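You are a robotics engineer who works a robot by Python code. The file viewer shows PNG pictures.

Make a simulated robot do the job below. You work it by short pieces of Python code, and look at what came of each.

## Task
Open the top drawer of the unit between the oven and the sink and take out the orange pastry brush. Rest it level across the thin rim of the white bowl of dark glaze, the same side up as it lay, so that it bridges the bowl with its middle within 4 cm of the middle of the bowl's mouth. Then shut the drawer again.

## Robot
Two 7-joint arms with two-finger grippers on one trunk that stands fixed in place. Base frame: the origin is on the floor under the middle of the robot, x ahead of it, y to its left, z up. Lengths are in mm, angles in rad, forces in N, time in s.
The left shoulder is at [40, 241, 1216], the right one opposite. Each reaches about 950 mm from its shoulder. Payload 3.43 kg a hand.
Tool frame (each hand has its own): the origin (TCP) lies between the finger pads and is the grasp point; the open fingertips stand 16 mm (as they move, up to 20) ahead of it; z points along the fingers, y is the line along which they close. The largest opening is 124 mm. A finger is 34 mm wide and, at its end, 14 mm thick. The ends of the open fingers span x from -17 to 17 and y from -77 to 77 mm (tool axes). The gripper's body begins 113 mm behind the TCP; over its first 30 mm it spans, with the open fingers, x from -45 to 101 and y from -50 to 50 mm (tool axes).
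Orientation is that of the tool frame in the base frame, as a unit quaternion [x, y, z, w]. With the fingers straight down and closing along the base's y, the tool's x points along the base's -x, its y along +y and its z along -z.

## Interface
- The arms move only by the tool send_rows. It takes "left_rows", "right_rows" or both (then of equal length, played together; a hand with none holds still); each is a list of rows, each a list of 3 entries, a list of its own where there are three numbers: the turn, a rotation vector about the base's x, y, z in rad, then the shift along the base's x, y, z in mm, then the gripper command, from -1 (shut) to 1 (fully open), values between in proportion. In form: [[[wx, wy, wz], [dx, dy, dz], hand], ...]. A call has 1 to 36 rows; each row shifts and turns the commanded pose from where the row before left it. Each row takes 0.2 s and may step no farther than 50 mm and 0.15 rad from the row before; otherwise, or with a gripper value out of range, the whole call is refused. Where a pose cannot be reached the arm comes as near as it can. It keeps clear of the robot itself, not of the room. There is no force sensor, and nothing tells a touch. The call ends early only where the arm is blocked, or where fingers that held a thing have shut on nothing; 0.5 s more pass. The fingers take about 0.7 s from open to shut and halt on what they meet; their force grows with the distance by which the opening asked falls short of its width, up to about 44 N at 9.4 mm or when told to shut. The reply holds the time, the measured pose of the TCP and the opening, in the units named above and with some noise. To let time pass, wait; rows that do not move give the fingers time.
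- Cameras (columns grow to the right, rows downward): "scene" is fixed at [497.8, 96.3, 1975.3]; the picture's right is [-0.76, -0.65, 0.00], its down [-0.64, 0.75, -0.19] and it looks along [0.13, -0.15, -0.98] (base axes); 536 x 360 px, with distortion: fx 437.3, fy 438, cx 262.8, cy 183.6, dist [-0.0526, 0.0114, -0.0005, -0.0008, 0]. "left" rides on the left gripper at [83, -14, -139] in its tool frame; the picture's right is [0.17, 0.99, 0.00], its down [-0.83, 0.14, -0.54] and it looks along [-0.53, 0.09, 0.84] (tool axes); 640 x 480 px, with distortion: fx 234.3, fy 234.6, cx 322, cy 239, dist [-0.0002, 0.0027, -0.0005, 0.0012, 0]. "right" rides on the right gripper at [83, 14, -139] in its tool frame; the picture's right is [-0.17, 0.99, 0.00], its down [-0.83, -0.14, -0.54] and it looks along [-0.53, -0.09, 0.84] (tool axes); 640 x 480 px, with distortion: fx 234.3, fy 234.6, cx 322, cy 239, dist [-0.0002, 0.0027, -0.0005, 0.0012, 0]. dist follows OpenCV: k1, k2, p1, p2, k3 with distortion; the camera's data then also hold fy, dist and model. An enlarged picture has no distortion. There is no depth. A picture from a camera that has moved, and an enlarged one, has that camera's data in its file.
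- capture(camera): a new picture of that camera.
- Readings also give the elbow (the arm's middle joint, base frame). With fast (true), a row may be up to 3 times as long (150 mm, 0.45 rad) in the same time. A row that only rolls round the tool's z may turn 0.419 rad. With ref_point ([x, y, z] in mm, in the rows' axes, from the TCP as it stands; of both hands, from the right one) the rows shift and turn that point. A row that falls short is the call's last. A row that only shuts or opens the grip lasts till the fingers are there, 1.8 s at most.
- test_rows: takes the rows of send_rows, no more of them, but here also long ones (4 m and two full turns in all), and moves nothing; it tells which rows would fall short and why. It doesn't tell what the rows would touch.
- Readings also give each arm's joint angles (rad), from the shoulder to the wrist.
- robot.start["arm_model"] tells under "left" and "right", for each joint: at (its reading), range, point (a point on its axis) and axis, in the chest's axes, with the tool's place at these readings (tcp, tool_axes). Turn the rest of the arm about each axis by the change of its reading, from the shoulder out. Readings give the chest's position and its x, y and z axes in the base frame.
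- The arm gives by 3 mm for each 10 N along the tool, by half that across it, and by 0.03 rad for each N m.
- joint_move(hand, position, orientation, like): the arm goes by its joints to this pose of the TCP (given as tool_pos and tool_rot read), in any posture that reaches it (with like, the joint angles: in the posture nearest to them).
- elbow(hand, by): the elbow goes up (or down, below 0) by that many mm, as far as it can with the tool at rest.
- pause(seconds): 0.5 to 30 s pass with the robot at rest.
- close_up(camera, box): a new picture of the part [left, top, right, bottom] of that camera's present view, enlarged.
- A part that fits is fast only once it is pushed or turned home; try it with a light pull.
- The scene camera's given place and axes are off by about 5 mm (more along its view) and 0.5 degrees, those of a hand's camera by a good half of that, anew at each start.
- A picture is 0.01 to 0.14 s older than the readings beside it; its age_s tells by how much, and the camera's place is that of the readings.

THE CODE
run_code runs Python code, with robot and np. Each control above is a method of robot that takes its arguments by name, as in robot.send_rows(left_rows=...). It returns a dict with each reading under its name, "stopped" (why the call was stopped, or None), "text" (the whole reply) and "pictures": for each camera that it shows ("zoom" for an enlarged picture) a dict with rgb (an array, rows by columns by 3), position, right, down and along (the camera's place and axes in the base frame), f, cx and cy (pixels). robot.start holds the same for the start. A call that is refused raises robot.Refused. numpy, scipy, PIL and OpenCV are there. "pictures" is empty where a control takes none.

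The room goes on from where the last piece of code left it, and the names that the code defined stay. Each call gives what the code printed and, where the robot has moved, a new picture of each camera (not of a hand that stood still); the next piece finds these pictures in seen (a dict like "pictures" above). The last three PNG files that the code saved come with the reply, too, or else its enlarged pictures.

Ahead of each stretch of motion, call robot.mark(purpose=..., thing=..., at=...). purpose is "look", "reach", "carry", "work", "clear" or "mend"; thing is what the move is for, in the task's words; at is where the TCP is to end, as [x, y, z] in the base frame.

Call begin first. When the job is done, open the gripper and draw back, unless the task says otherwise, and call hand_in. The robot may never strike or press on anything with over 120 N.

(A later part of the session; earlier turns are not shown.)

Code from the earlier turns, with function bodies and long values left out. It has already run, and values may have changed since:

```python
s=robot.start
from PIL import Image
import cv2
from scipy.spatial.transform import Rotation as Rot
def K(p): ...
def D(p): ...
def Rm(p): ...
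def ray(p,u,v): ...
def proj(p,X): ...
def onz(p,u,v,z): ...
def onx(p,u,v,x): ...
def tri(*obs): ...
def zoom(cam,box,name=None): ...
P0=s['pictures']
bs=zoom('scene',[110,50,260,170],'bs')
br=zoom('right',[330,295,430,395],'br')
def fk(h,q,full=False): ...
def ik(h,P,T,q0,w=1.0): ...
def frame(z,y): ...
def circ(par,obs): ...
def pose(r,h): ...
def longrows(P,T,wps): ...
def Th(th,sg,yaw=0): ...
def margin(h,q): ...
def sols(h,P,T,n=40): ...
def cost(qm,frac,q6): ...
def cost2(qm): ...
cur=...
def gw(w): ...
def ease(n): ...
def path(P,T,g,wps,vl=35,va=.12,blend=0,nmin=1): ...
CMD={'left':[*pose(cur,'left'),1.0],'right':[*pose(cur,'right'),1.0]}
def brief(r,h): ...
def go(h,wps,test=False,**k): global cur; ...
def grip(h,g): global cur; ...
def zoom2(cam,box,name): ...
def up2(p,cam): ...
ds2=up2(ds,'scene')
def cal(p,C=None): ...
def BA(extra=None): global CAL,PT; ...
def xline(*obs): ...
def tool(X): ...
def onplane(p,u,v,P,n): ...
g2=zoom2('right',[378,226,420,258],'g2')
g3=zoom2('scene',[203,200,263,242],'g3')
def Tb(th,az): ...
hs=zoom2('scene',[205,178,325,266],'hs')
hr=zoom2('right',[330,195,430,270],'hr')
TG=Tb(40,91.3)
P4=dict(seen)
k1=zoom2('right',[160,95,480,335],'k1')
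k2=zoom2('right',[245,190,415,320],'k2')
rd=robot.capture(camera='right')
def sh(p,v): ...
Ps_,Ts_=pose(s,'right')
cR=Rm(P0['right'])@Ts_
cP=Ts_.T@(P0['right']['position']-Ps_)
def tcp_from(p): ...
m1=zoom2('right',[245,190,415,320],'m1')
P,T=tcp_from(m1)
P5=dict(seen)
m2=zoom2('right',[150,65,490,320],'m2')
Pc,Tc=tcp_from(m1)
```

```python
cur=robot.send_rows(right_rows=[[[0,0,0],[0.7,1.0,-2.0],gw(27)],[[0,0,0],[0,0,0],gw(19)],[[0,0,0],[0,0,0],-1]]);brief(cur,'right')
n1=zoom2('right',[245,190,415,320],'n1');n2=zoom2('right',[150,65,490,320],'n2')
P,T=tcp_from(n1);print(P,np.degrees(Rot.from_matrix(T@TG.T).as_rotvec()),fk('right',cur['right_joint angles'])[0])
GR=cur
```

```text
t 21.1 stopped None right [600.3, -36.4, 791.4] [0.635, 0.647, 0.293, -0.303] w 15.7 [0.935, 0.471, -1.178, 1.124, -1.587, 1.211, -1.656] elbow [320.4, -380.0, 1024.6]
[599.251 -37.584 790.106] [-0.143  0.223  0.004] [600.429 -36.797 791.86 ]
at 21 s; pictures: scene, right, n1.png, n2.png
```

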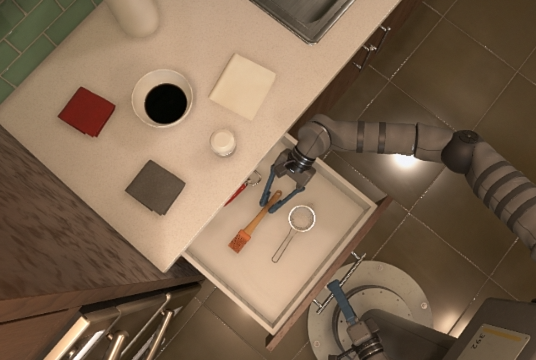

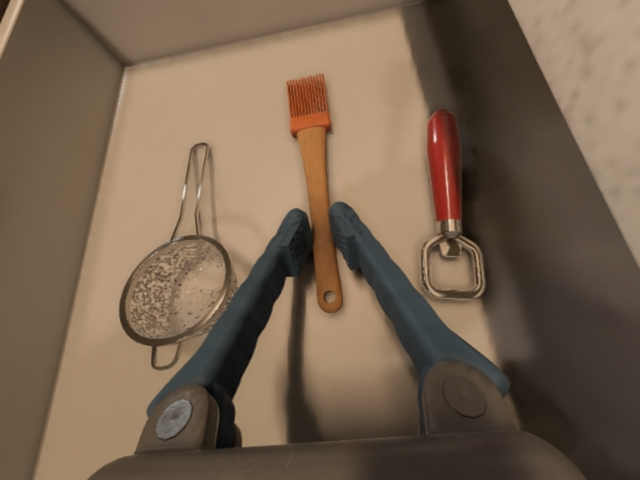

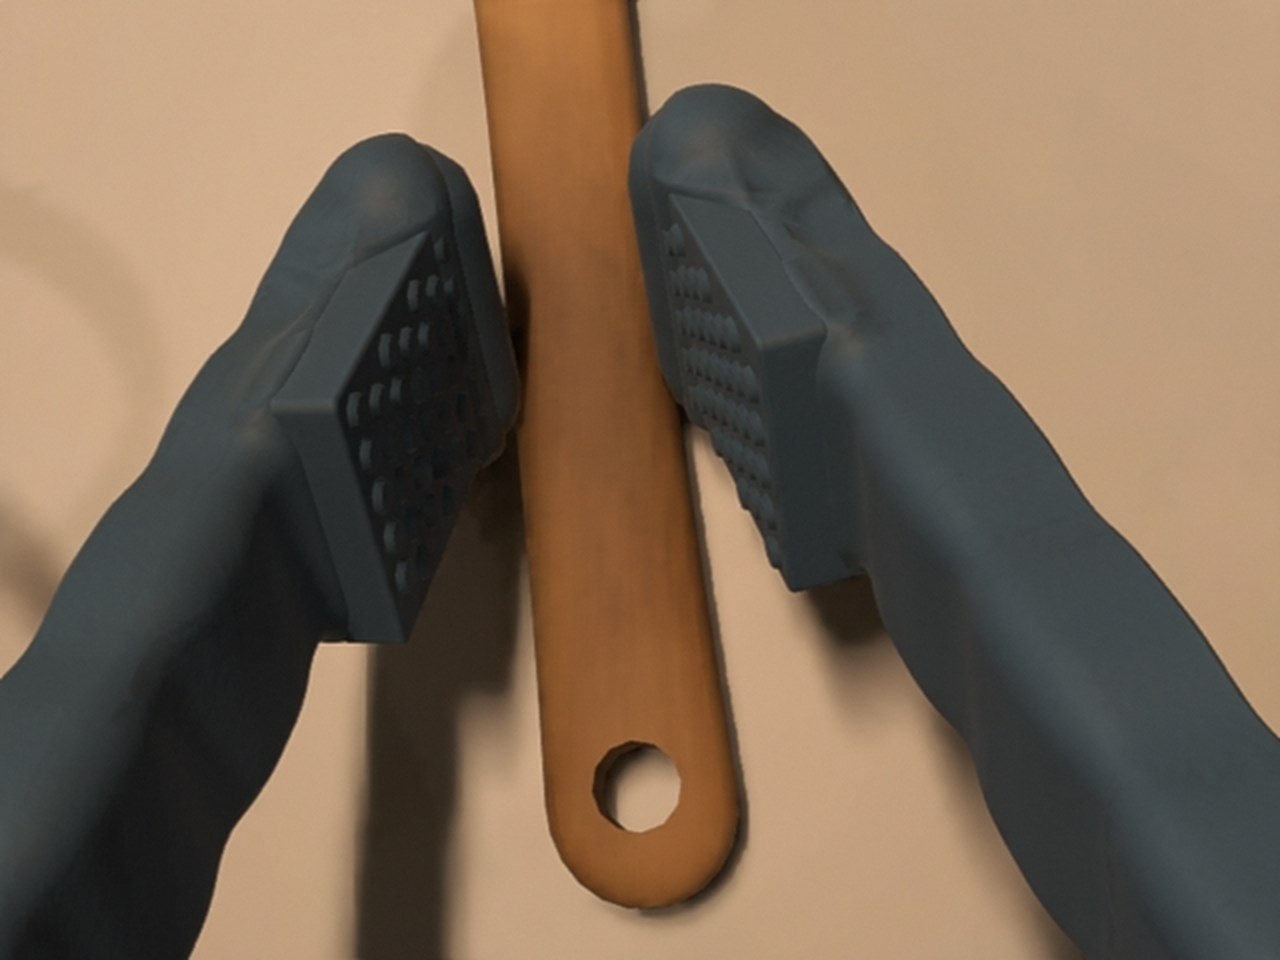

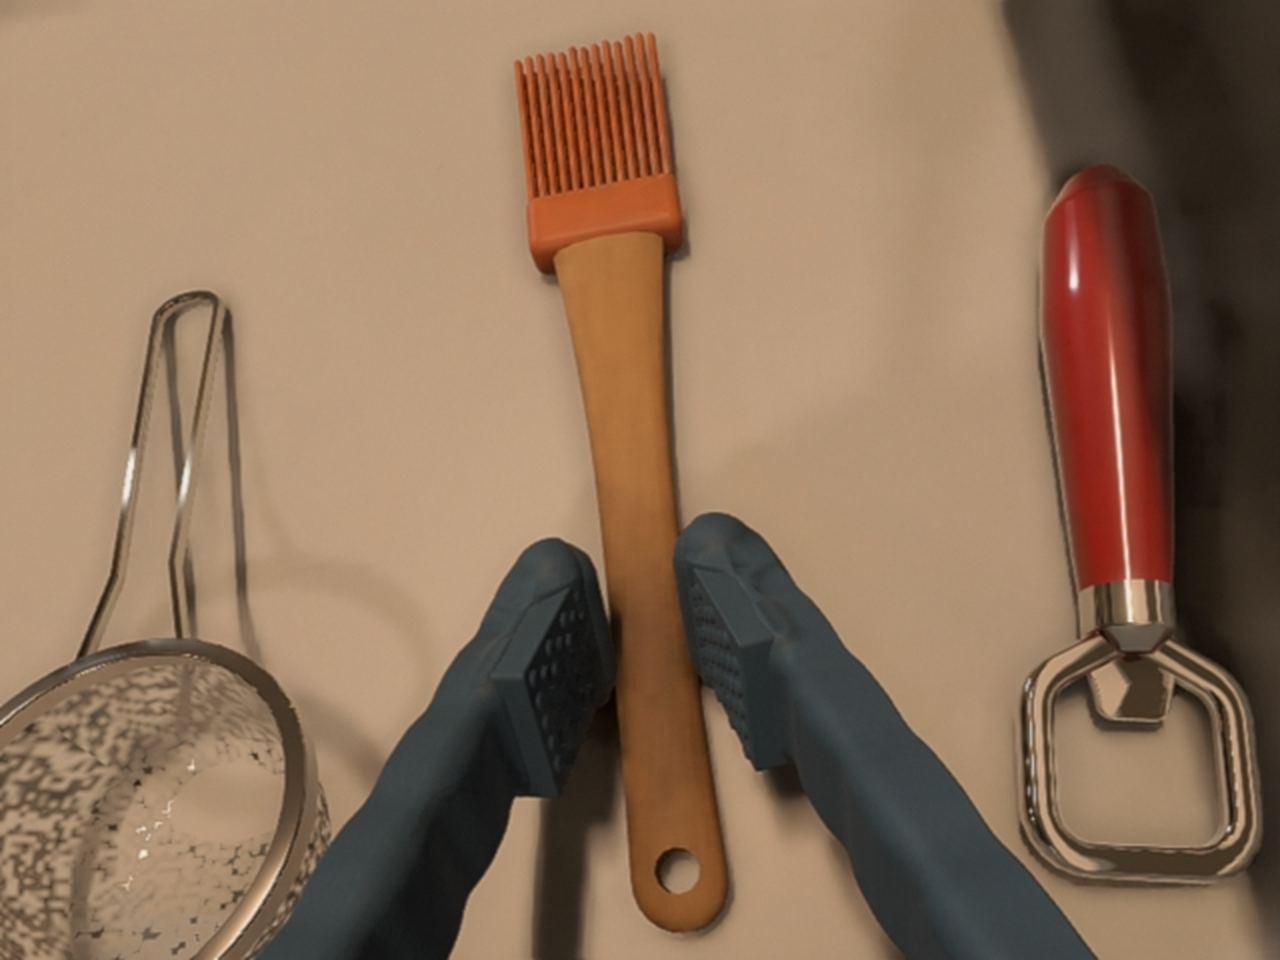

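```python
G=np.array([600.4,-36.6,791.4]);CMD['right']=[G.copy(),TG,-1]
robot.mark(purpose='carry',thing='orange pastry brush',at=[894,-56,1002])
go('right',[(G+[0,0,35],TG,-1)],vl=16)
o2=zoom2('right',[150,65,490,320],'o2')
```

```text
t 22.3 stopped None right [601.3, -38.4, 826.0] [0.635, 0.648, 0.293, -0.302] w 15.7 [0.976, 0.51, -1.18, 1.206, -1.597, 1.23, -1.583] elbow [323.2, -395.1, 1038.6]
at 22 s; pictures: scene, right, o2.png
```

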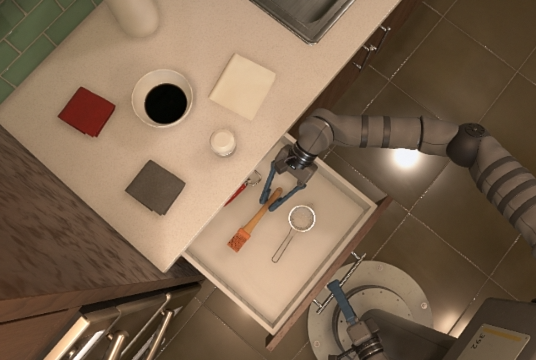

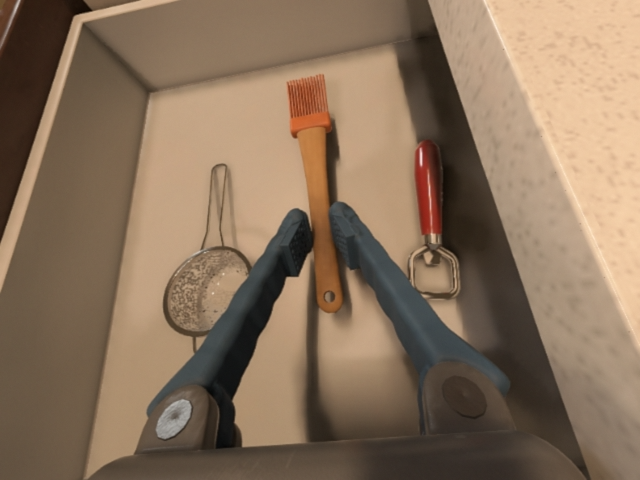

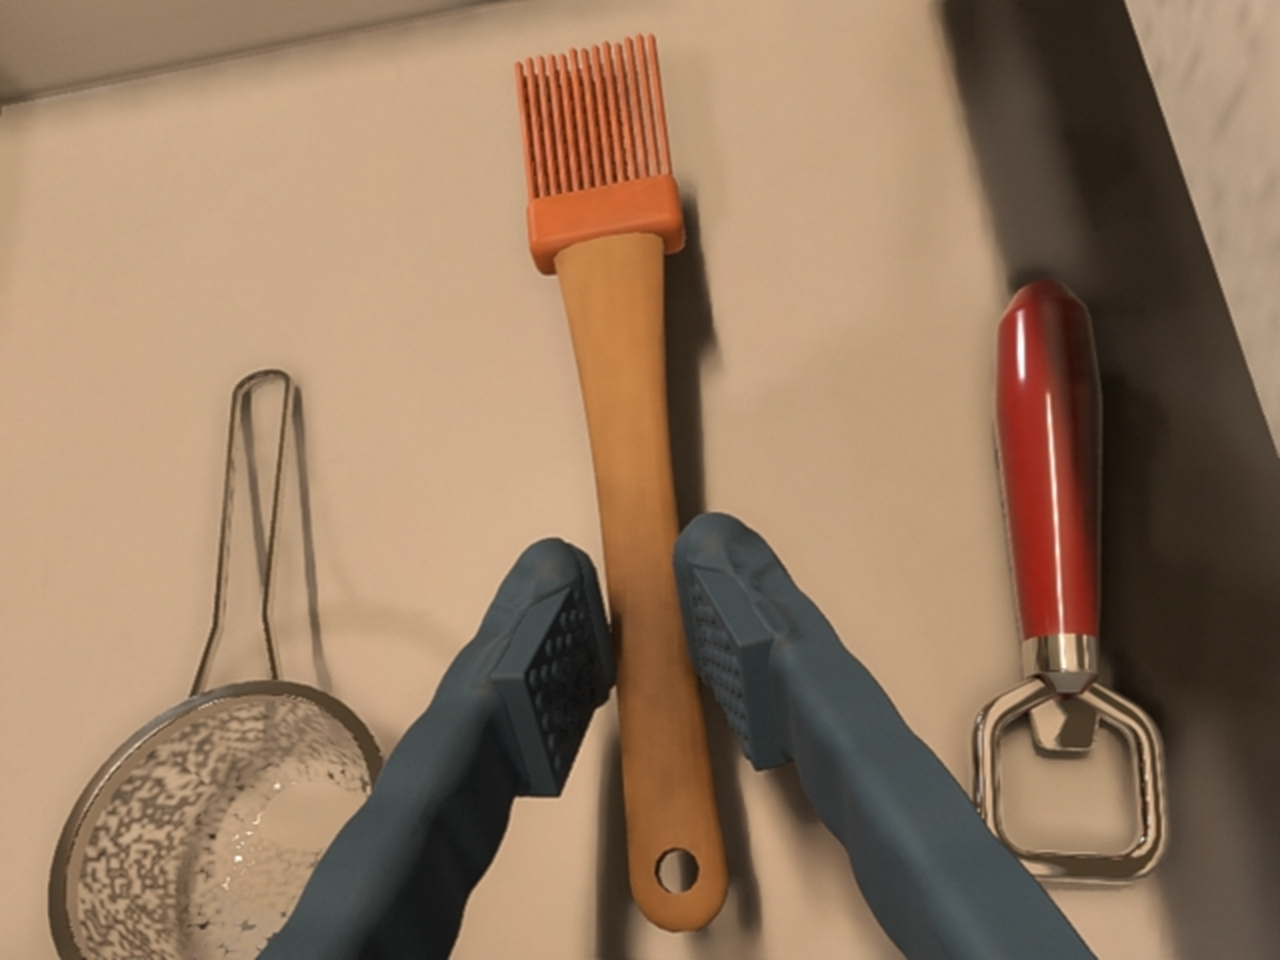

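```python
B=np.array([948.5,-42.5,980.5]);az=15;d=np.array([np.cos(np.radians(az)),np.sin(np.radians(az)),0]);TB=Tb(40,az)
PB=B-d*57+[0,0,20.5]
print('timer top',tri((cal(bs),381,268),(cal(br),262,160)))
go('right',[(np.array([602,-40,975.]),Tb(40,88),-1),(np.array([665,-45,1050.]),Tb(40,68),-1),(np.array([830,-57,1052.]),Tb(40,26),-1),(PB+[0,0,30],TB,-1)],vl=32,va=.11,blend=1.3)
```

```text
timer top (array([768.5, -59.1, 969. ]), [0.7, 0.7])
t 26.6 stopped None right [893.4, -60.5, 1032.9] [0.898, 0.117, 0.42, -0.056] w 0.0 [1.419, 0.077, -1.175, 0.616, -2.466, 0.949, 0.066] elbow [402.5, -240.2, 1173.1]
at 27 s; pictures: scene, right
```

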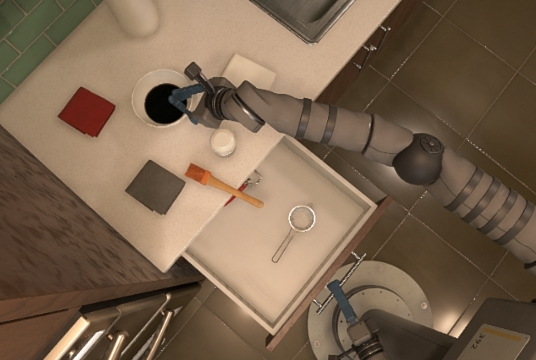

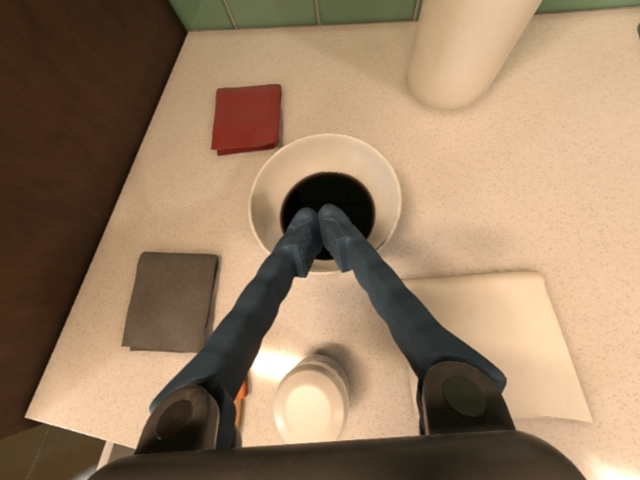

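```python
print(cur['text'])
P6=dict(seen);P6['right']['cam']='right';P6['scene']['cam']='scene'
q1=zoom2('scene',[170,140,290,220],'q1')
q2=zoom2('scene',[175,155,235,197],'q2')
q3=zoom2('right',[180,340,340,460],'q3')
```

```text
time: 26.6
left_tool_pos: [324.6, 24.9, 802.7]
left_tool_rot: [0.665, 0.522, 0.242, 0.476]
left_grip_width: 5.3
left_joint angles: [0.503, 0.668, -1.827, 2.307, -0.298, -1.625, 0.597]
left_elbow: [181.5, 446.2, 945.8]
right_tool_pos: [893.4, -60.5, 1032.9]
right_tool_rot: [0.898, 0.117, 0.42, -0.056]
right_grip_width: 0.0
right_joint angles: [1.419, 0.077, -1.175, 0.616, -2.466, 0.949, 0.066]
right_elbow: [402.5, -240.2, 1173.1]
right joints allow a turn about the tool's z of: [3.142, -3.142]
chest position: [-0.3, 0.1, 1215.7]
chest axes: [[1.0, 0.0, -0.0001], [0.0, 1.0, -0.0001], [0.0001, 0.0001, 1.0]]
at 27 s; pictures: q1.png, q2.png, q3.png
```

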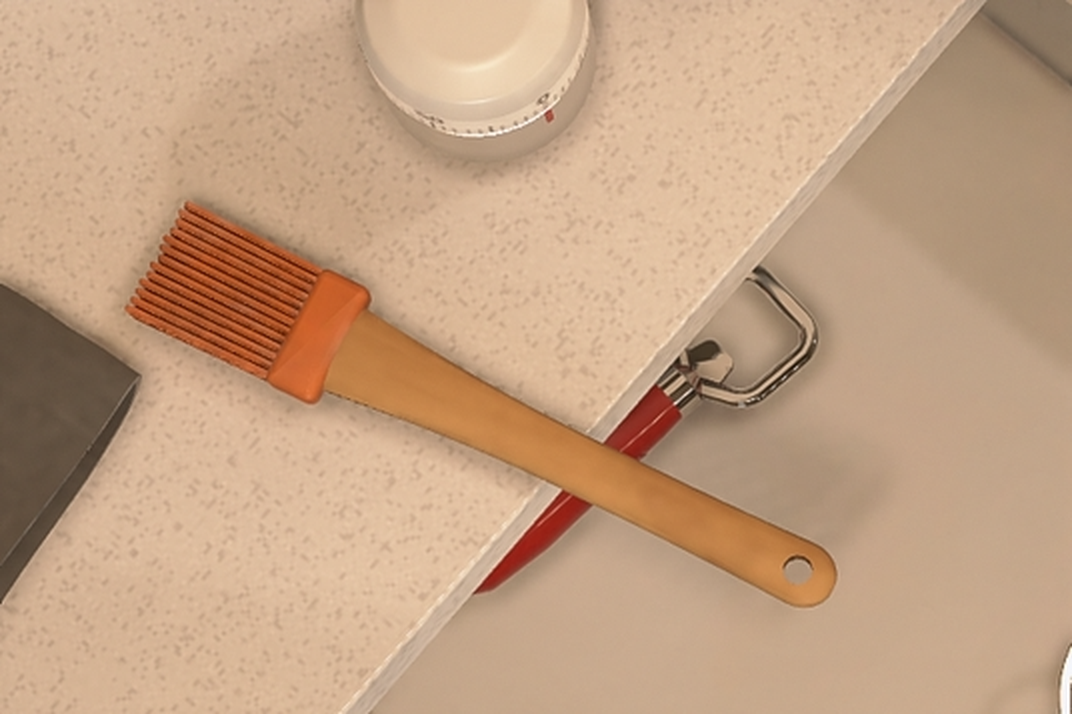

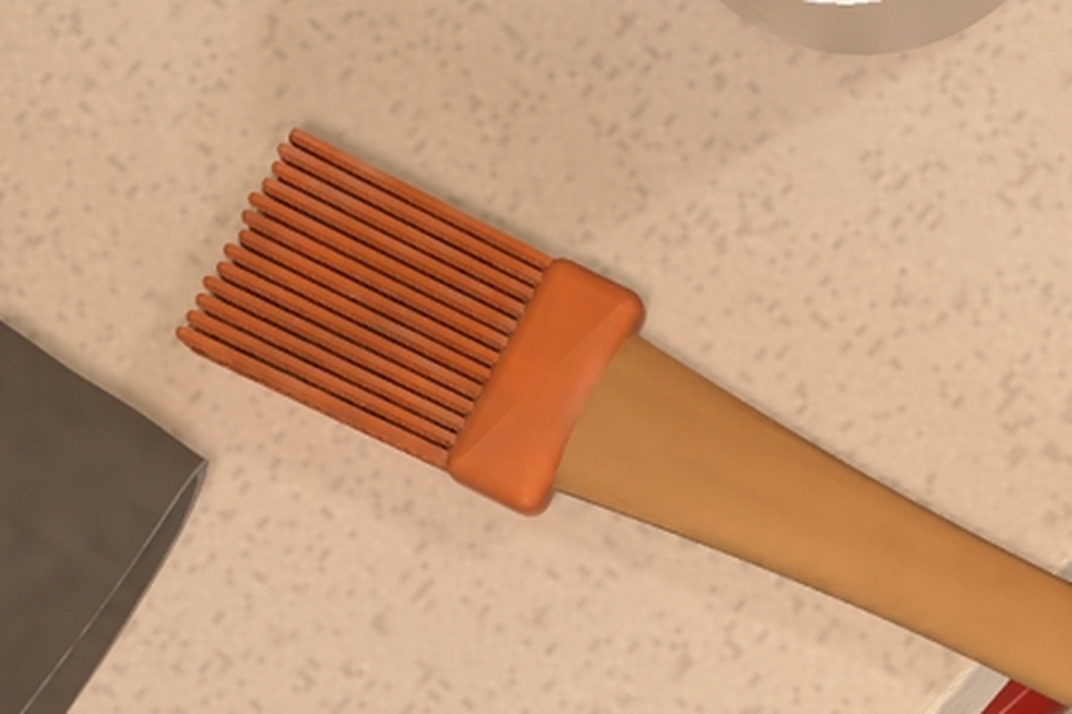

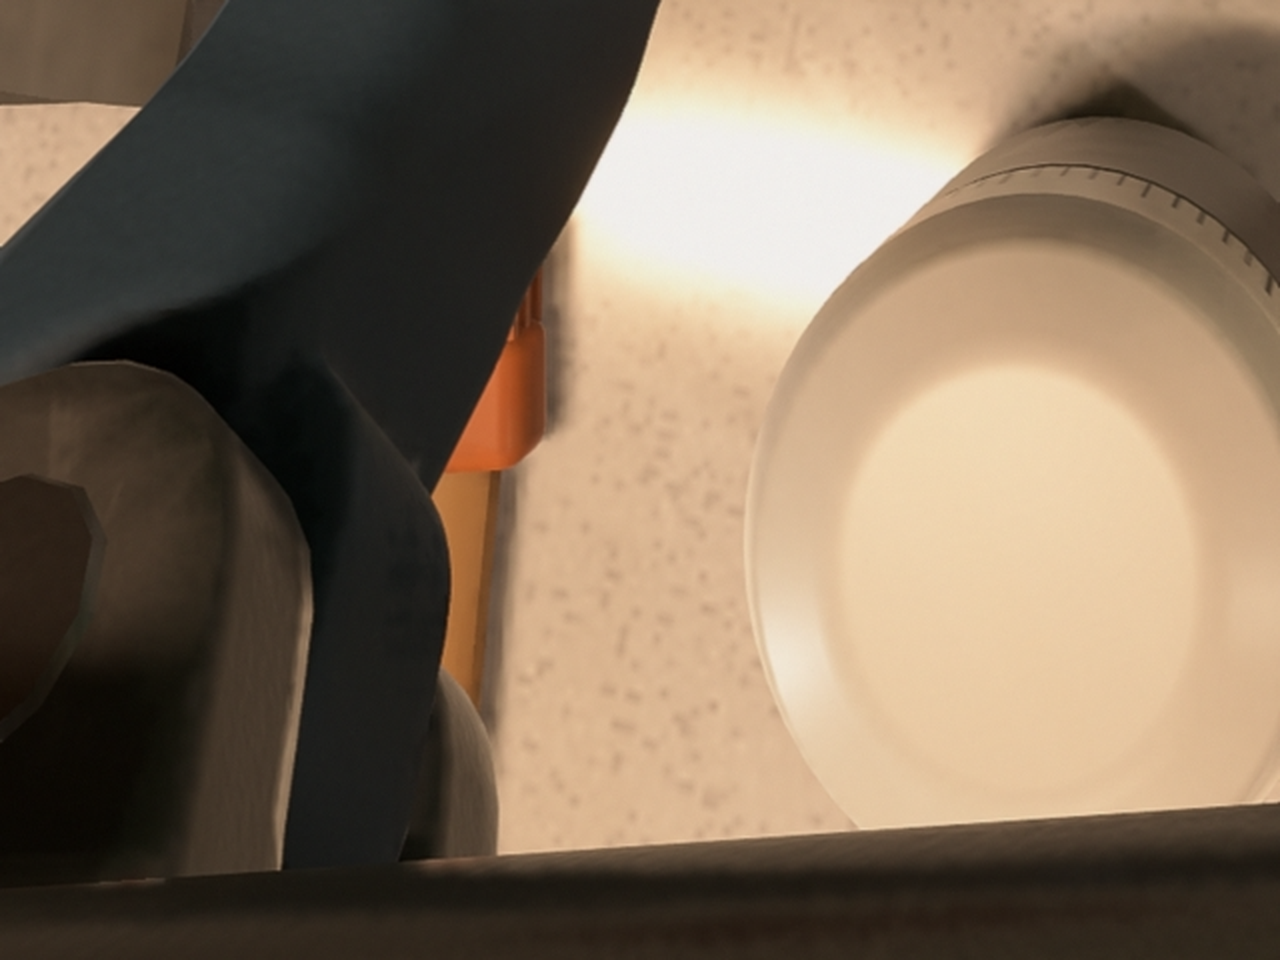

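```python
q4=zoom2('scene',[205,170,270,214],'q4')
def rect(p,h,t,z,sc=6,u0=-15,u1=205,w=22):
    p=cal(p);h=np.array(h,float);t=np.array(t,float);a=(t-h)[:2];a/=np.linalg.norm(a);b=np.array([a[1],-a[0]])
    U,V=np.meshgrid(np.arange(u0,u1,1/sc),np.arange(-w,w,1/sc))
    X=np.c_[h[0]+U.ravel()*a[0]+V.ravel()*b[0],h[1]+U.ravel()*a[1]+V.ravel()*b[1],np.full(U.size,z)]
    c=(X-p['position'])@Rm(p).T;uv=np.c_[p['f']*c[:,0]/c[:,2]+p['cx'],p['f']*c[:,1]/c[:,2]+p['cy']].astype(np.float32)
    return cv2.remap(p['rgb'],uv[:,0].reshape(U.shape),uv[:,1].reshape(U.shape),cv2.INTER_CUBIC)
zc=923.
h2=onz(cal(q1),797,569,zc);t2=(onz(cal(q1),188,204,zc)+onz(cal(q1),128,309,zc))/2
print(h2,t2,np.linalg.norm(t2-h2),np.degrees(np.arctan2(*(t2-h2)[[1,0]])))
print('edge',onz(cal(q1),587,430,914.5),onz(cal(q1),542,480,914.5))
h1=PT['hole2'];t1=(PT['bA']+PT['bB'])/2;print(np.linalg.norm(t1-h1))
ims=[rect(hs,h1,t1,778.4),rect(hr,h1,t1,778.4),rect(k1,h1,t1,778.4),rect(q1,h2,t2,zc),rect(q4,h2,t2,zc),rect(q2,h2,t2,zc)]
def enh(im):
    g=cv2.GaussianBlur(im.astype(np.float32),(0,0),2.5)[...,:2].mean(2);v=g[112:152,150:900];m=np.median(v[v>20])
    return np.clip((g/m-1)*900+128,0,255).astype(np.uint8)[50:-50]
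Image.fromarray(np.vstack([enh(i) for i in ims])).save('grain.png')
kw=dict(sc=14,u0=175,u1=205,w=21)
Image.fromarray(np.hstack([rect(m2,h1,t1,778.4,**kw),rect(sh(g3,[-58.7,0,0]),h1,t1,778.4,**kw),rect(q2,h2,t2,zc,**kw)])).save('br.png')
a=P0['scene']['rgb'][40:230,40:290];b=P6['scene']['rgb'][40:230,40:290]
Image.fromarray(np.hstack([a,b])).resize((1500,570),Image.LANCZOS).save('cmp.png')
```

```text
[606.6    -2.852 923.   ] [798.77   45.011 923.   ] 198.04064137373686 13.985597139528876
edge [677.134   4.312 914.5  ] [677.434  22.953 914.5  ]
198.02454322765956
at 27 s; pictures: grain.png, br.png, cmp.png
```

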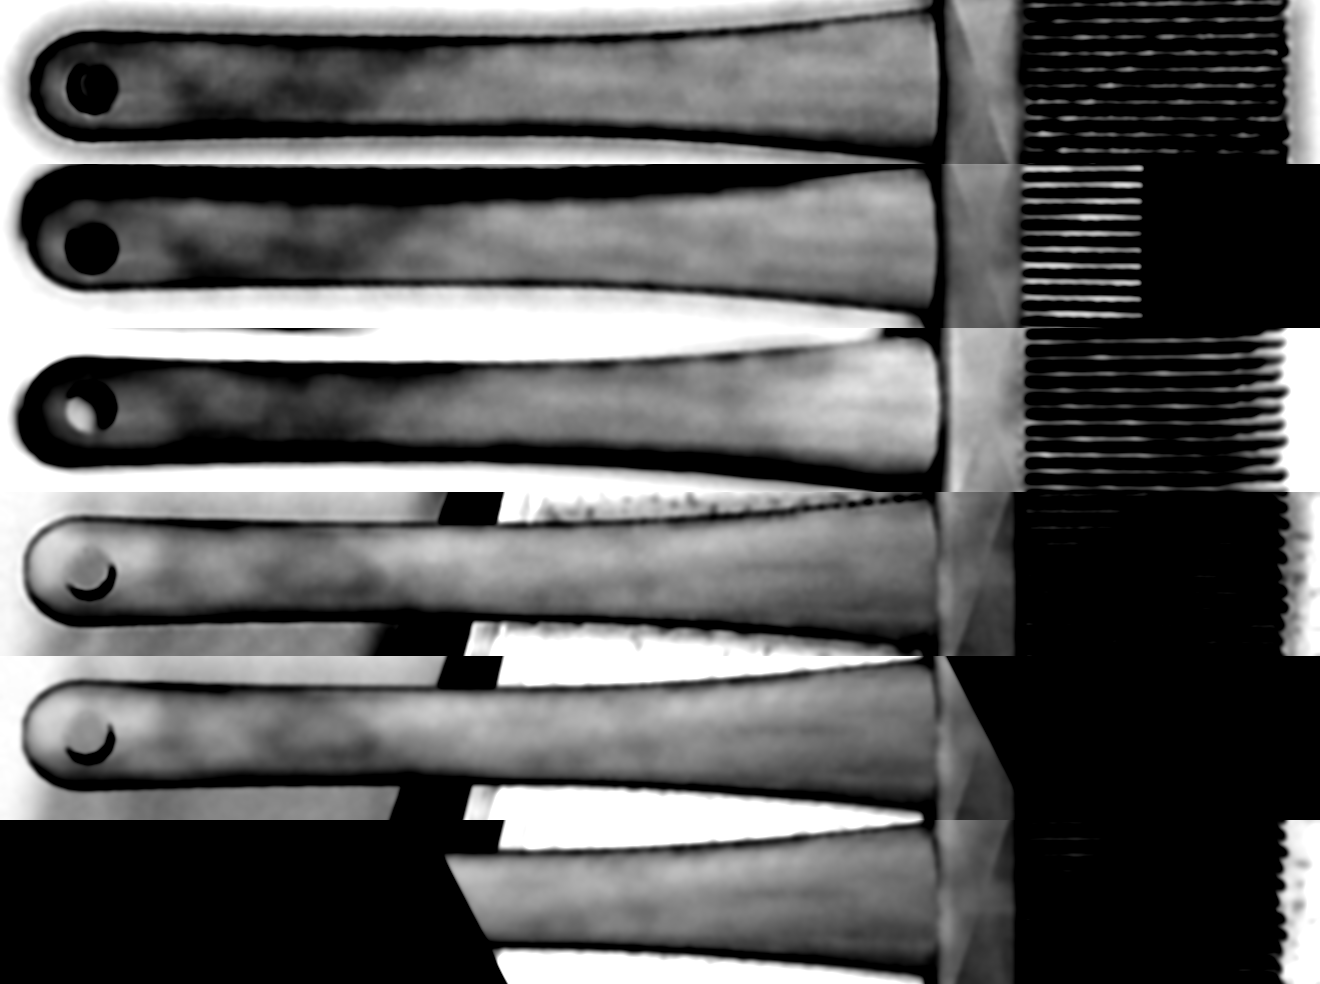

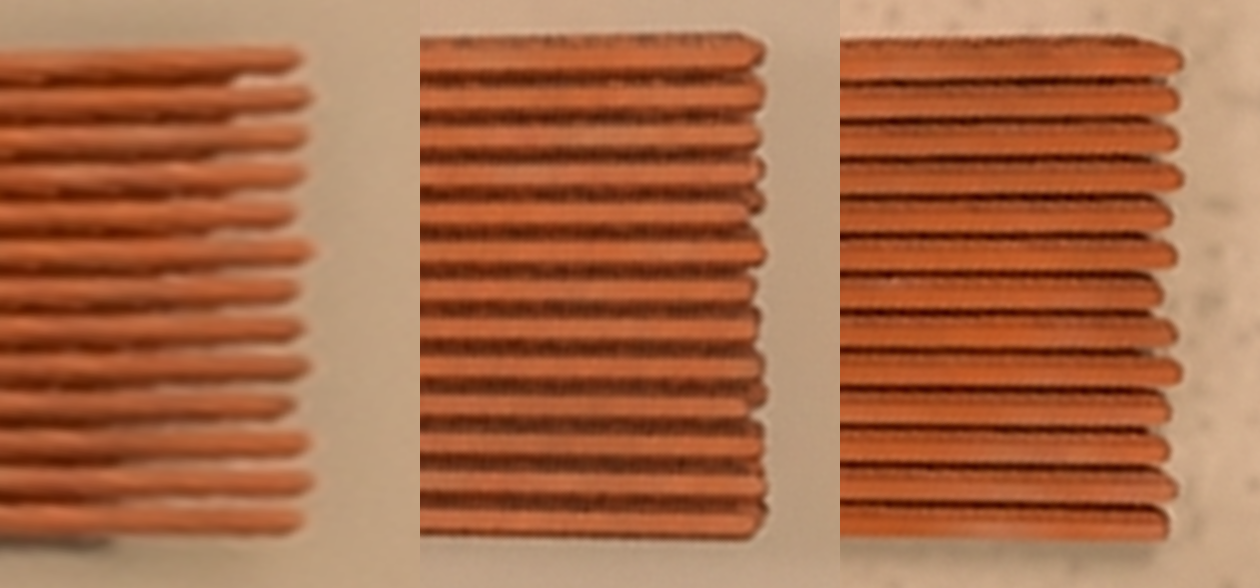

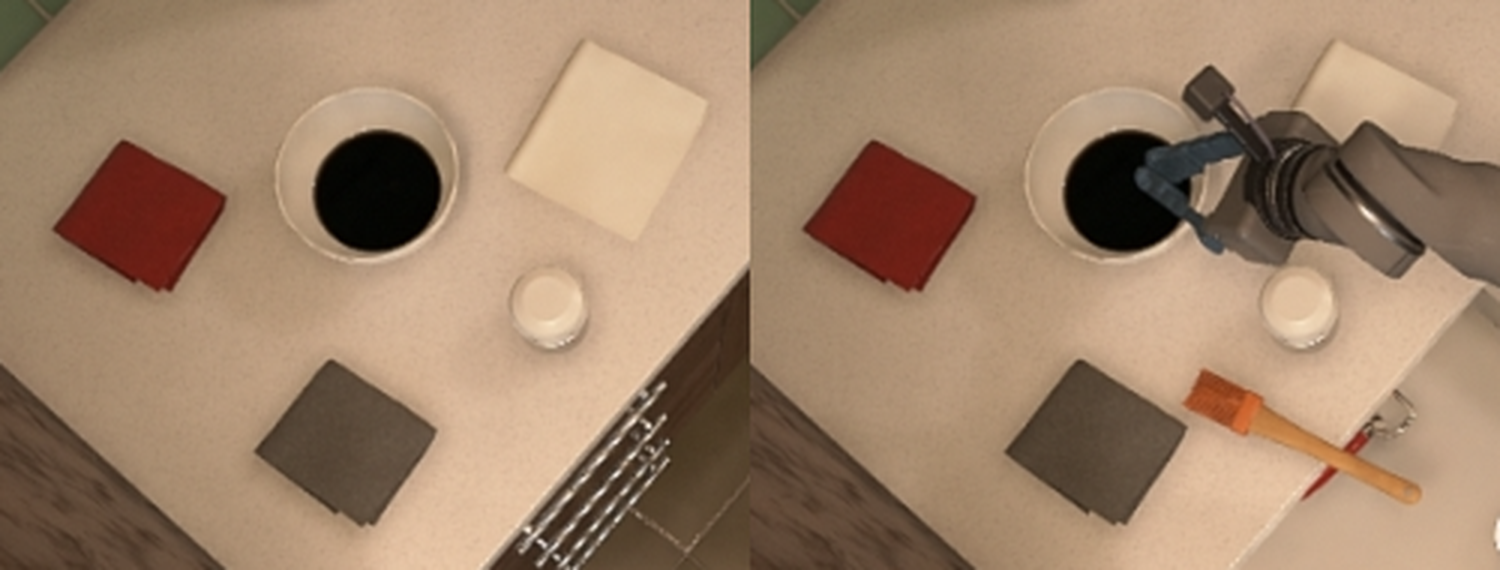

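```python
def avgzoom(cam,box,n=6):
    ps=[zoom(cam,box) for i in range(n)];p=dict(ps[0]);p['rgb']=np.mean([x['rgb'].astype(np.float32) for x in ps],0);p['cam']=cam;return p
qa=avgzoom('scene',[178,152,270,214],10)
kw=dict(sc=7,u0=-15,u1=160,w=19)
def enh2(im,k=1500):
    g=im.astype(np.float32)[...,:2].mean(2);g=cv2.GaussianBlur(g,(0,0),3,sigmaY=1.8)
    c=g[110:156].mean(0);ok=(c>30).astype(np.float32);ok[:160]=0
    tr=cv2.GaussianBlur((c*ok)[None],(0,0),60)[0]/np.maximum(cv2.GaussianBlur(ok[None],(0,0),60)[0],1e-3)
    tr[1095:]=np.median(g[100:166,1110:1170])+1e-3
    return np.clip((g/np.maximum(tr,1)-1)*k+128,0,255).astype(np.uint8)[10:-10]
dx=[-58.7,0,0]
A=[rect(sh(g2,dx),h1,t1,778.4,**kw),rect(sh(g3,dx),h1,t1,778.4,**kw),(rect(hs,h1,t1,778.4,**kw).astype(np.float32)+rect(sh(ds2,dx),h1,t1,778.4,**kw))/2,rect(qa,h2,t2,zc,**kw)]
Image.fromarray(np.vstack([enh2(a) for a in A]+[enh2(A[-1])[::-1]])).save('grain.png')
kw=dict(sc=14,u0=186,u1=203,w=21)
Image.fromarray(np.hstack([rect(k1,h1,t1,778.4,**kw),rect(m2,h1,t1,778.4,**kw),rect(n2,h1,t1,778.4,**kw),rect(sh(g3,dx),h1,t1,778.4,**kw),np.clip(rect(qa,h2,t2,zc,**kw),0,255).astype(np.uint8)])).save('br.png')
```

```text
at 27 s; pictures: grain.png, br.png
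```

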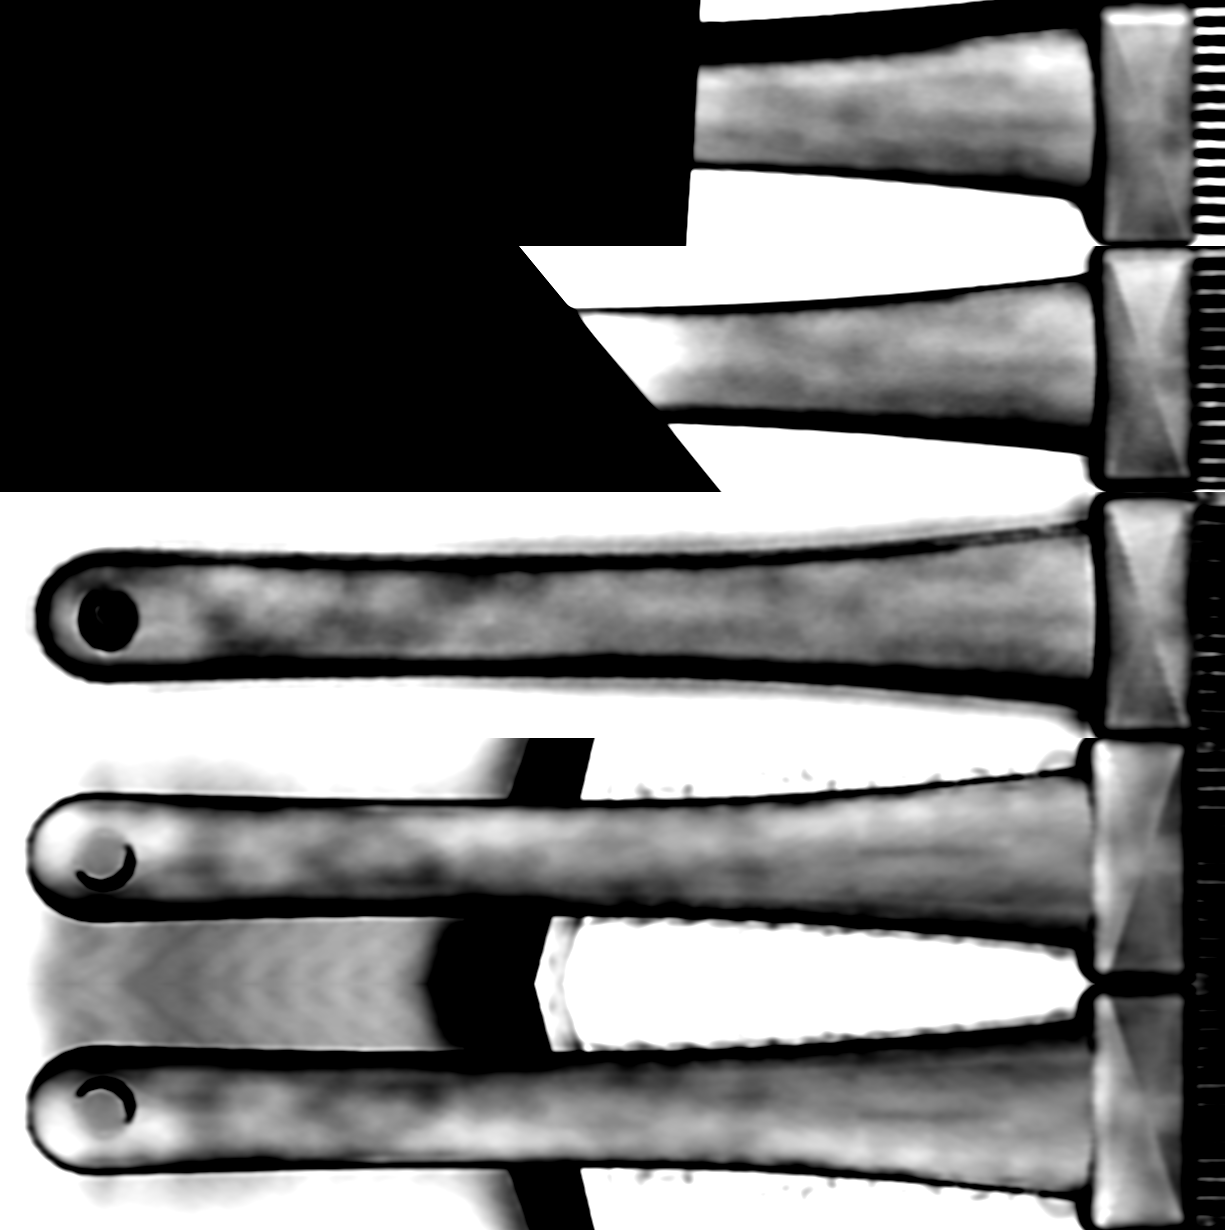

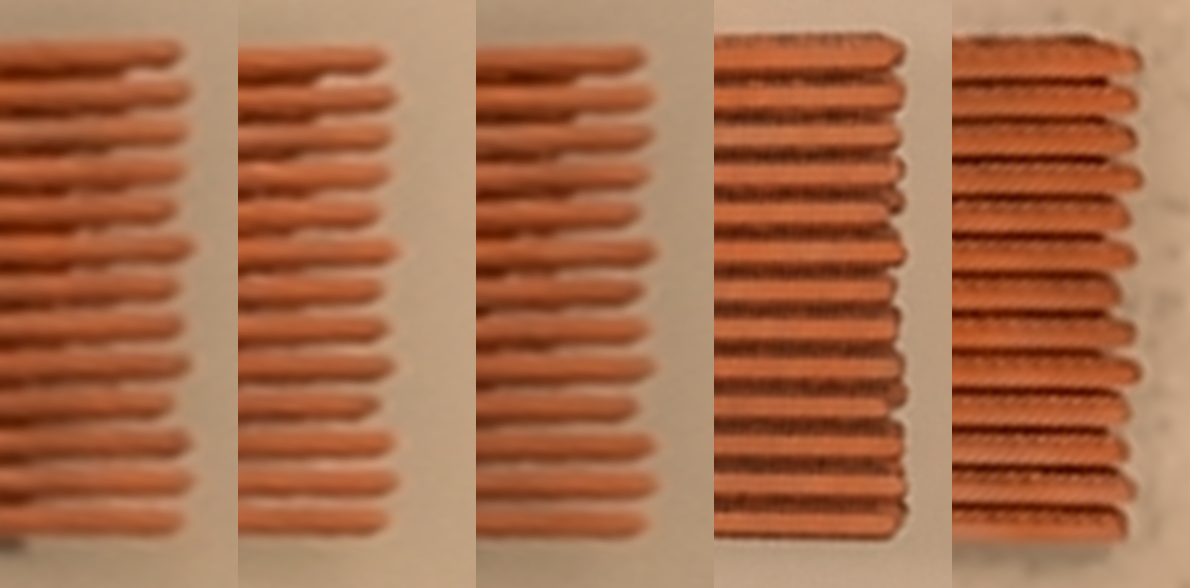

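```python
def Tr(th,az,roll): return Tb(th,az)@Rot.from_rotvec([0,0,np.radians(roll)]).as_matrix()
def dv(a):return np.array([np.cos(np.radians(a)),np.sin(np.radians(a)),0])
print(Tr(0,50,90))
def sim(h,q,P,T_,wps,verbose=True):
    q=np.array(q);out=[]
    for P2_,T2,_ in wps:
        mx=0;m6=9;em=0
        for f in np.linspace(0,1,9)[1:]:
            qn,e=ik(h,P+(P2_-P)*f,Rot.from_rotvec(Rot.from_matrix(T2@T_.T).as_rotvec()*f).as_matrix()@T_,q);mx=max(mx,abs(qn-q).max());q=qn;m6=min(m6,abs(q[5]));em=max(em,e)
        P,T_=P2_,T2;pts=fk(h,q,True)[2];out.append(q)
        if verbose:print('   ',P.round(),q.round(2),'err',round(em,1),'min q6',round(m6,2),'elb',pts[3].round(),'wr',pts[5].round())
    return out
END=np.array([*(h2[:2]-dv(14)[:2]*10.8),918.8])
for azp,azb in ((50,25),(56,25)):
    psi=azp-14
    TP=Tr(0,azp,90);GP=END+dv(14)*23-dv(azp)*16
    TB=Tr(0,azb,-90);PB=B-dv(azb+psi)*(112-23)-dv(azb)*16+[0,0,5]
    wps=[(np.array([700,-55,1045.]),Tr(22,35,35),0),(GP-dv(azp)*50+[0,0,60],Tr(4,azp,85),0),(GP-dv(azp)*50,TP,0),(GP,TP,0),(GP+[0,0,70],TP,0),(np.array([720,-70,1060.]),Tr(0,40,0),0),(PB+[-10,0,45],TB,0),(PB,TB,0),(PB-dv(azb)*60,TB,0)]
    print(azp,azb);sim('right',cur['right_joint angles'],*pose(cur,'right'),wps)
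    print(robot.test_rows(right_rows=longrows(*pose(cur,'right'),wps))['text'])
```

```text
[[ 0.766  0.     0.643]
 [-0.643 -0.     0.766]
 [ 0.    -1.     0.   ]]
50 25
    [ 700.  -55. 1045.] [ 0.92  0.59 -0.9   1.8  -2.73  0.93  0.8 ] err 0.0 min q6 0.93 elb [ 304. -425. 1038.] wr [ 514. -185. 1137.]
    [576. -50. 979.] [ 0.35  0.66 -0.64  1.97 -2.14  0.37  1.05] err 0.0 min q6 0.37 elb [ 167. -450.  941.] wr [ 419. -238.  996.]
    [576. -50. 919.] [ 0.24  0.57 -0.61  1.81 -1.42  0.29  0.32] err 0.0 min q6 0.14 elb [ 141. -424.  913.] wr [ 419. -238.  919.]
    [608. -12. 919.] [ 0.36  0.49 -0.7   1.7  -1.48  0.25  0.39] err 0.0 min q6 0.25 elb [ 179. -395.  912.] wr [ 451. -200.  919.]
    [608. -12. 989.] [ 0.39  0.49 -0.62  1.85 -2.06  0.38  0.96] err 0.0 min q6 0.21 elb [ 190. -397.  919.] wr [ 451. -200.  989.]
    [ 720.  -70. 1060.] [ 0.81  0.64 -0.91  1.67 -2.61  0.22  0.34] err 0.0 min q6 0.22 elb [ 278. -440. 1018.] wr [ 532. -228. 1060.]
    [ 881. -127. 1030.] [ 1.01  0.37 -0.95  0.98 -2.84  0.01 -0.95] err 0.0 min q6 0.01 elb [ 347. -350. 1046.] wr [ 659. -231. 1031.]
    [ 891. -127.  986.] [ 1.01  0.29 -0.96  0.78 -2.82 -0.15 -0.91] err 0.0 min q6 0.01 elb [ 352. -323. 1041.] wr [ 669. -231.  986.]
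    [ 836. -152.  986.] [ 0.82  0.45 -0.82  1.16 -2.84  0.02 -1.05] err 0.0 min q6 0.01 elb [ 304. -379. 1001.] wr [ 614. -256.  986.]
every row is in reach
56 25
    [ 700.  -55. 1045.] [ 0.92  0.59 -0.9   1.8  -2.73  0.93  0.8 ] err 0.0 min q6 0.93 elb [ 304. -425. 1038.] wr [ 514. -185. 1137.]
    [582. -55. 979.] [ 0.39  0.66 -0.62  1.89 -1.69  0.46  0.59] err 0.0 min q6 0.46 elb [ 177. -451.  948.] wr [ 445. -257.  996.]
    [582. -55. 919.] [ 0.24  0.5  -0.49  1.73 -1.39  0.56  0.12] err 0.0 min q6 0.46 elb [ 145. -405.  904.] wr [ 445. -258.  919.]
    [609. -13. 919.] [ 0.34  0.42 -0.56  1.63 -1.45  0.53  0.16] err 0.0 min q6 0.53 elb [ 178. -374.  903.] wr [ 473. -216.  919.]
    [609. -13. 989.] [ 0.44  0.51 -0.63  1.78 -1.66  0.45  0.59] err 0.0 min q6 0.45 elb [ 203. -406.  931.] wr [ 473. -216.  989.]
    [ 720.  -70. 1060.] [ 0.76  0.6  -0.82  1.67 -2.44  0.27  0.09] err 0.0 min q6 0.27 elb [ 272. -429. 1002.] wr [ 532. -228. 1060.]
    [ 889. -131. 1030.] [ 1.05  0.36 -0.99  0.92 -2.84 -0.03 -0.89] err 0.0 min q6 0.03 elb [ 353. -347. 1055.] wr [ 667. -235. 1031.]
    [ 899. -131.  986.] [ 1.04  0.28 -1.    0.7  -2.82 -0.21 -0.86] err 0.0 min q6 0.05 elb [ 359. -315. 1050.] wr [ 677. -235.  986.]
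    [ 845. -157.  986.] [ 0.86  0.45 -0.85  1.11 -2.84 -0.01 -1.01] err 0.0 min q6 0.01 elb [ 311. -378. 1008.] wr [ 623. -260.  986.]
every row is in reach
at 27 s; pictures: scene
```

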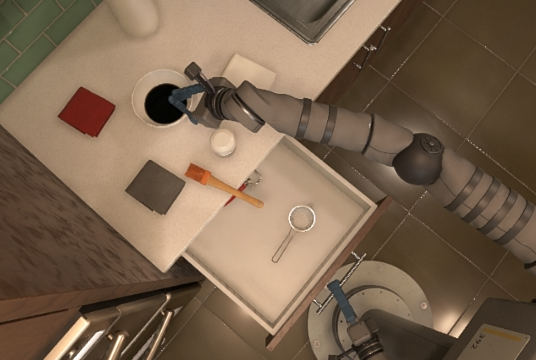

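```python
def boxd(X,lo,hi):return np.linalg.norm(np.maximum(np.maximum(np.array(lo)-X,X-np.array(hi)),0),axis=-1)
def fclear(q):
    pts=fk('right',q,True)[2];X=pts[4]+(pts[5]-pts[4])*np.linspace(-.4,1,40)[:,None]
    return round(boxd(X,[358,-238,730],[376,249,878]).min()),round(boxd(X,[674,-1500,880],[1300,270,915]).min())
def smin(q):
    P,T=fk('right',q);J=[]
    for i in range(7):
        dq=np.zeros(7);dq[i]=1e-4;p,t=fk('right',q+dq);J.append(np.r_[(p-P)/300,Rot.from_matrix(t@T.T).as_rotvec()]/1e-4)
    return round(np.linalg.svd(np.array(J))[1][-1],3)
for azp,mid,azb,m2az in ((52,(35,55),30,50),(55,(38,62),30,55),(55,(38,62),12,35),(48,(38,62),31,52)):
    psi=azp-14
    TP=Tr(0,azp,90);GP=END+dv(14)*23-dv(azp)*16
    TB=Tr(0,azb,-90);PB=B-dv(azb+psi)*(112-23)-dv(azb)*16+[0,0,5]
    wps=[(np.array([690,-55,1050.]),Tr(*mid,35),0),(GP-dv(azp)*45+[0,0,50],Tr(10,azp+3,80),0),(GP-dv(azp)*45,TP,0),(GP,TP,0),(GP+[0,0,70],TP,0),(np.array([720,-70,1060.]),Tr(0,m2az,0),0),(PB+[-10,0,35],TB,0),(PB,TB,0),(PB-dv(azb)*60,TB,0)]
    print(azp,mid,azb);Q=sim('right',cur['right_joint angles'],*pose(cur,'right'),wps)
    print([fclear(q) for q in Q],[float(smin(q)) for q in Q])
```

```text
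52 (35, 55) 30
    [ 690.  -55. 1050.] [ 1.13  0.61 -0.97  1.58 -2.09  1.1   0.13] err 0.0 min q6 1.02 elb [ 332. -429. 1097.] wr [ 575. -219. 1191.]
    [581. -48. 969.] [ 0.39  0.62 -0.59  1.92 -2.02  0.6   0.73] err 0.0 min q6 0.6 elb [ 181. -441.  941.] wr [ 443. -246. 1011.]
    [581. -48. 919.] [ 0.2   0.46 -0.47  1.77 -1.55  0.49  0.27] err 0.0 min q6 0.48 elb [ 133. -391.  893.] wr [ 430. -241.  919.]
    [609. -13. 919.] [ 0.29  0.38 -0.53  1.68 -1.61  0.47  0.31] err 0.0 min q6 0.47 elb [ 164. -363.  892.] wr [ 458. -206.  919.]
    [609. -13. 989.] [ 0.36  0.43 -0.53  1.83 -1.95  0.5   0.74] err 0.0 min q6 0.45 elb [ 184. -379.  907.] wr [ 458. -206.  989.]
    [ 720.  -70. 1060.] [ 0.71  0.52 -0.63  1.54 -1.6   0.5  -0.95] err 0.0 min q6 0.44 elb [ 273. -407.  985.] wr [ 563. -258. 1060.]
    [ 891. -133. 1020.] [ 0.91  0.16 -0.35  0.81 -1.57  0.46 -2.98] err 1.9 min q6 0.36 elb [ 345. -289. 1017.] wr [ 678. -255. 1022.]
    [ 901. -133.  986.] [ 0.9   0.14 -0.35  0.78 -1.57  0.43 -2.98] err 19.4 min q6 0.43 elb [ 344. -283. 1013.] wr [ 676. -248. 1002.]
    [ 849. -163.  986.] [ 0.75  0.24 -0.32  1.01 -1.59  0.47 -2.94] err 16.3 min q6 0.44 elb [ 305. -319.  973.] wr [ 637. -285.  985.]
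[(281, 291), (125, 251), (44, 244), (30, 216), (79, 228), (174, 183), (127, 106), (120, 87), (112, 79)] [0.322, 0.189, 0.168, 0.156, 0.158, 0.166, 0.126, 0.115, 0.142]
55 (38, 62) 30
    [ 690.  -55. 1050.] [ 1.18  0.58 -0.98  1.47 -1.97  1.21 -0.11] err 0.0 min q6 1.02 elb [ 343. -419. 1109.] wr [ 599. -226. 1201.]
    [583. -50. 969.] [ 0.41  0.62 -0.58  1.88 -1.87  0.64  0.58] err 0.0 min q6 0.64 elb [ 187. -441.  945.] wr [ 456. -255. 1011.]
    [583. -50. 919.] [ 0.21  0.45 -0.44  1.73 -1.51  0.6   0.17] err 0.0 min q6 0.58 elb [ 139. -388.  894.] wr [ 443. -251.  919.]
    [609. -13. 919.] [ 0.3   0.37 -0.5   1.64 -1.56  0.57  0.2 ] err 0.0 min q6 0.57 elb [ 169. -360.  893.] wr [ 469. -214.  919.]
    [609. -13. 989.] [ 0.38  0.44 -0.53  1.79 -1.8   0.54  0.6 ] err 0.0 min q6 0.53 elb [ 191. -384.  913.] wr [ 469. -214.  989.]
    [ 720.  -70. 1060.] [ 0.7   0.45 -0.52  1.46 -1.56  0.71 -1.17] err 0.0 min q6 0.54 elb [ 278. -387.  977.] wr [ 579. -271. 1060.]
    [ 896. -135. 1020.] [ 0.93  0.16 -0.35  0.8  -1.57  0.46 -2.98] err 4.3 min q6 0.44 elb [ 348. -288. 1021.] wr [ 680. -255. 1024.]
    [ 906. -135.  986.] [ 0.91  0.14 -0.36  0.76 -1.57  0.43 -2.98] err 21.9 min q6 0.43 elb [ 346. -283. 1017.] wr [ 678. -249. 1004.]
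    [ 854. -165.  986.] [ 0.76  0.23 -0.31  0.98 -1.57  0.48 -2.98] err 18.7 min q6 0.44 elb [ 309. -317.  977.] wr [ 641. -287.  985.]
[(290, 292), (131, 239), (52, 231), (34, 205), (85, 218), (164, 173), (130, 108), (123, 89), (113, 78)] [0.33, 0.2, 0.205, 0.191, 0.169, 0.228, 0.124, 0.114, 0.144]
55 (38, 62) 12
    [ 690.  -55. 1050.] [ 1.18  0.58 -0.98  1.47 -1.97  1.21 -0.11] err 0.0 min q6 1.02 elb [ 343. -419. 1109.] wr [ 599. -226. 1201.]
    [583. -50. 969.] [ 0.41  0.62 -0.58  1.88 -1.87  0.64  0.58] err 0.0 min q6 0.64 elb [ 187. -441.  945.] wr [ 456. -255. 1011.]
    [583. -50. 919.] [ 0.21  0.45 -0.44  1.73 -1.51  0.6   0.17] err 0.0 min q6 0.58 elb [ 139. -388.  894.] wr [ 443. -251.  919.]
    [609. -13. 919.] [ 0.3   0.37 -0.5   1.64 -1.56  0.57  0.2 ] err 0.0 min q6 0.57 elb [ 169. -360.  893.] wr [ 469. -214.  919.]
    [609. -13. 989.] [ 0.38  0.44 -0.53  1.79 -1.8   0.54  0.6 ] err 0.0 min q6 0.53 elb [ 191. -384.  913.] wr [ 469. -214.  989.]
    [ 720.  -70. 1060.] [ 0.66  0.51 -0.68  1.72 -2.73  0.4   0.18] err 0.0 min q6 0.4 elb [ 261. -403.  971.] wr [ 519. -211. 1060.]
    [ 869. -117. 1020.] [ 0.72 -0.16  0.04  1.12 -2.79  0.36 -2.23] err 1.7 min q6 0.36 elb [ 301. -184.  963.] wr [ 630. -168. 1020.]
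    [ 879. -117.  986.] [ 0.74 -0.1  -0.06  0.98 -2.61  0.21 -2.23] err 0.0 min q6 0.21 elb [ 308. -204.  967.] wr [ 640. -168.  985.]
    [ 821. -129.  986.] [ 0.54 -0.14  0.02  1.32 -2.78  0.4  -2.24] err 0.0 min q6 0.24 elb [ 253. -191.  921.] wr [ 581. -180.  985.]
[(290, 292), (131, 239), (52, 231), (34, 205), (85, 218), (149, 212), (67, 114), (65, 78), (40, 117)] [0.33, 0.2, 0.205, 0.191, 0.169, 0.243, 0.206, 0.152, 0.23]
48 (38, 62) 31
    [ 690.  -55. 1050.] [ 1.18  0.58 -0.98  1.47 -1.97  1.21 -0.11] err 0.0 min q6 1.02 elb [ 343. -419. 1109.] wr [ 599. -226. 1201.]
    [578. -45. 969.] [ 0.32  0.56 -0.52  1.98 -2.25  0.64  0.87] err 0.0 min q6 0.64 elb [ 166. -422.  922.] wr [ 426. -233. 1011.]
    [578. -45. 919.] [ 0.17  0.47 -0.5   1.83 -1.69  0.37  0.45] err 0.0 min q6 0.37 elb [ 125. -393.  892.] wr [ 414. -227.  919.]
    [608. -12. 919.] [ 0.27  0.38 -0.55  1.72 -1.76  0.36  0.5 ] err 0.0 min q6 0.36 elb [ 157. -363.  890.] wr [ 444. -194.  919.]
    [608. -12. 989.] [ 0.29  0.35 -0.46  1.87 -2.17  0.53  0.86] err 0.0 min q6 0.37 elb [ 168. -355.  891.] wr [ 444. -194.  989.]
    [ 720.  -70. 1060.] [ 0.71  0.5  -0.6   1.51 -1.55  0.57 -1.05] err 0.0 min q6 0.39 elb [ 275. -402.  984.] wr [ 569. -263. 1060.]
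    [ 887. -131. 1020.] [ 0.91  0.17 -0.36  0.83 -1.57  0.48 -2.98] err 1.8 min q6 0.41 elb [ 344. -292. 1015.] wr [ 676. -257. 1022.]
    [ 897. -131.  986.] [ 0.89  0.15 -0.36  0.79 -1.57  0.45 -2.98] err 19.3 min q6 0.45 elb [ 342. -286. 1011.] wr [ 674. -250. 1002.]
    [ 846. -162.  986.] [ 0.74  0.25 -0.32  1.02 -1.58  0.49 -2.96] err 16.2 min q6 0.45 elb [ 303. -321.  973.] wr [ 636. -288.  985.]
[(290, 292), (114, 266), (36, 260), (25, 230), (68, 242), (173, 179), (127, 106), (119, 87), (114, 80)] [0.33, 0.213, 0.116, 0.113, 0.182, 0.19, 0.131, 0.121, 0.149]
at 27 s; pictures: none, as the robot has not moved
```

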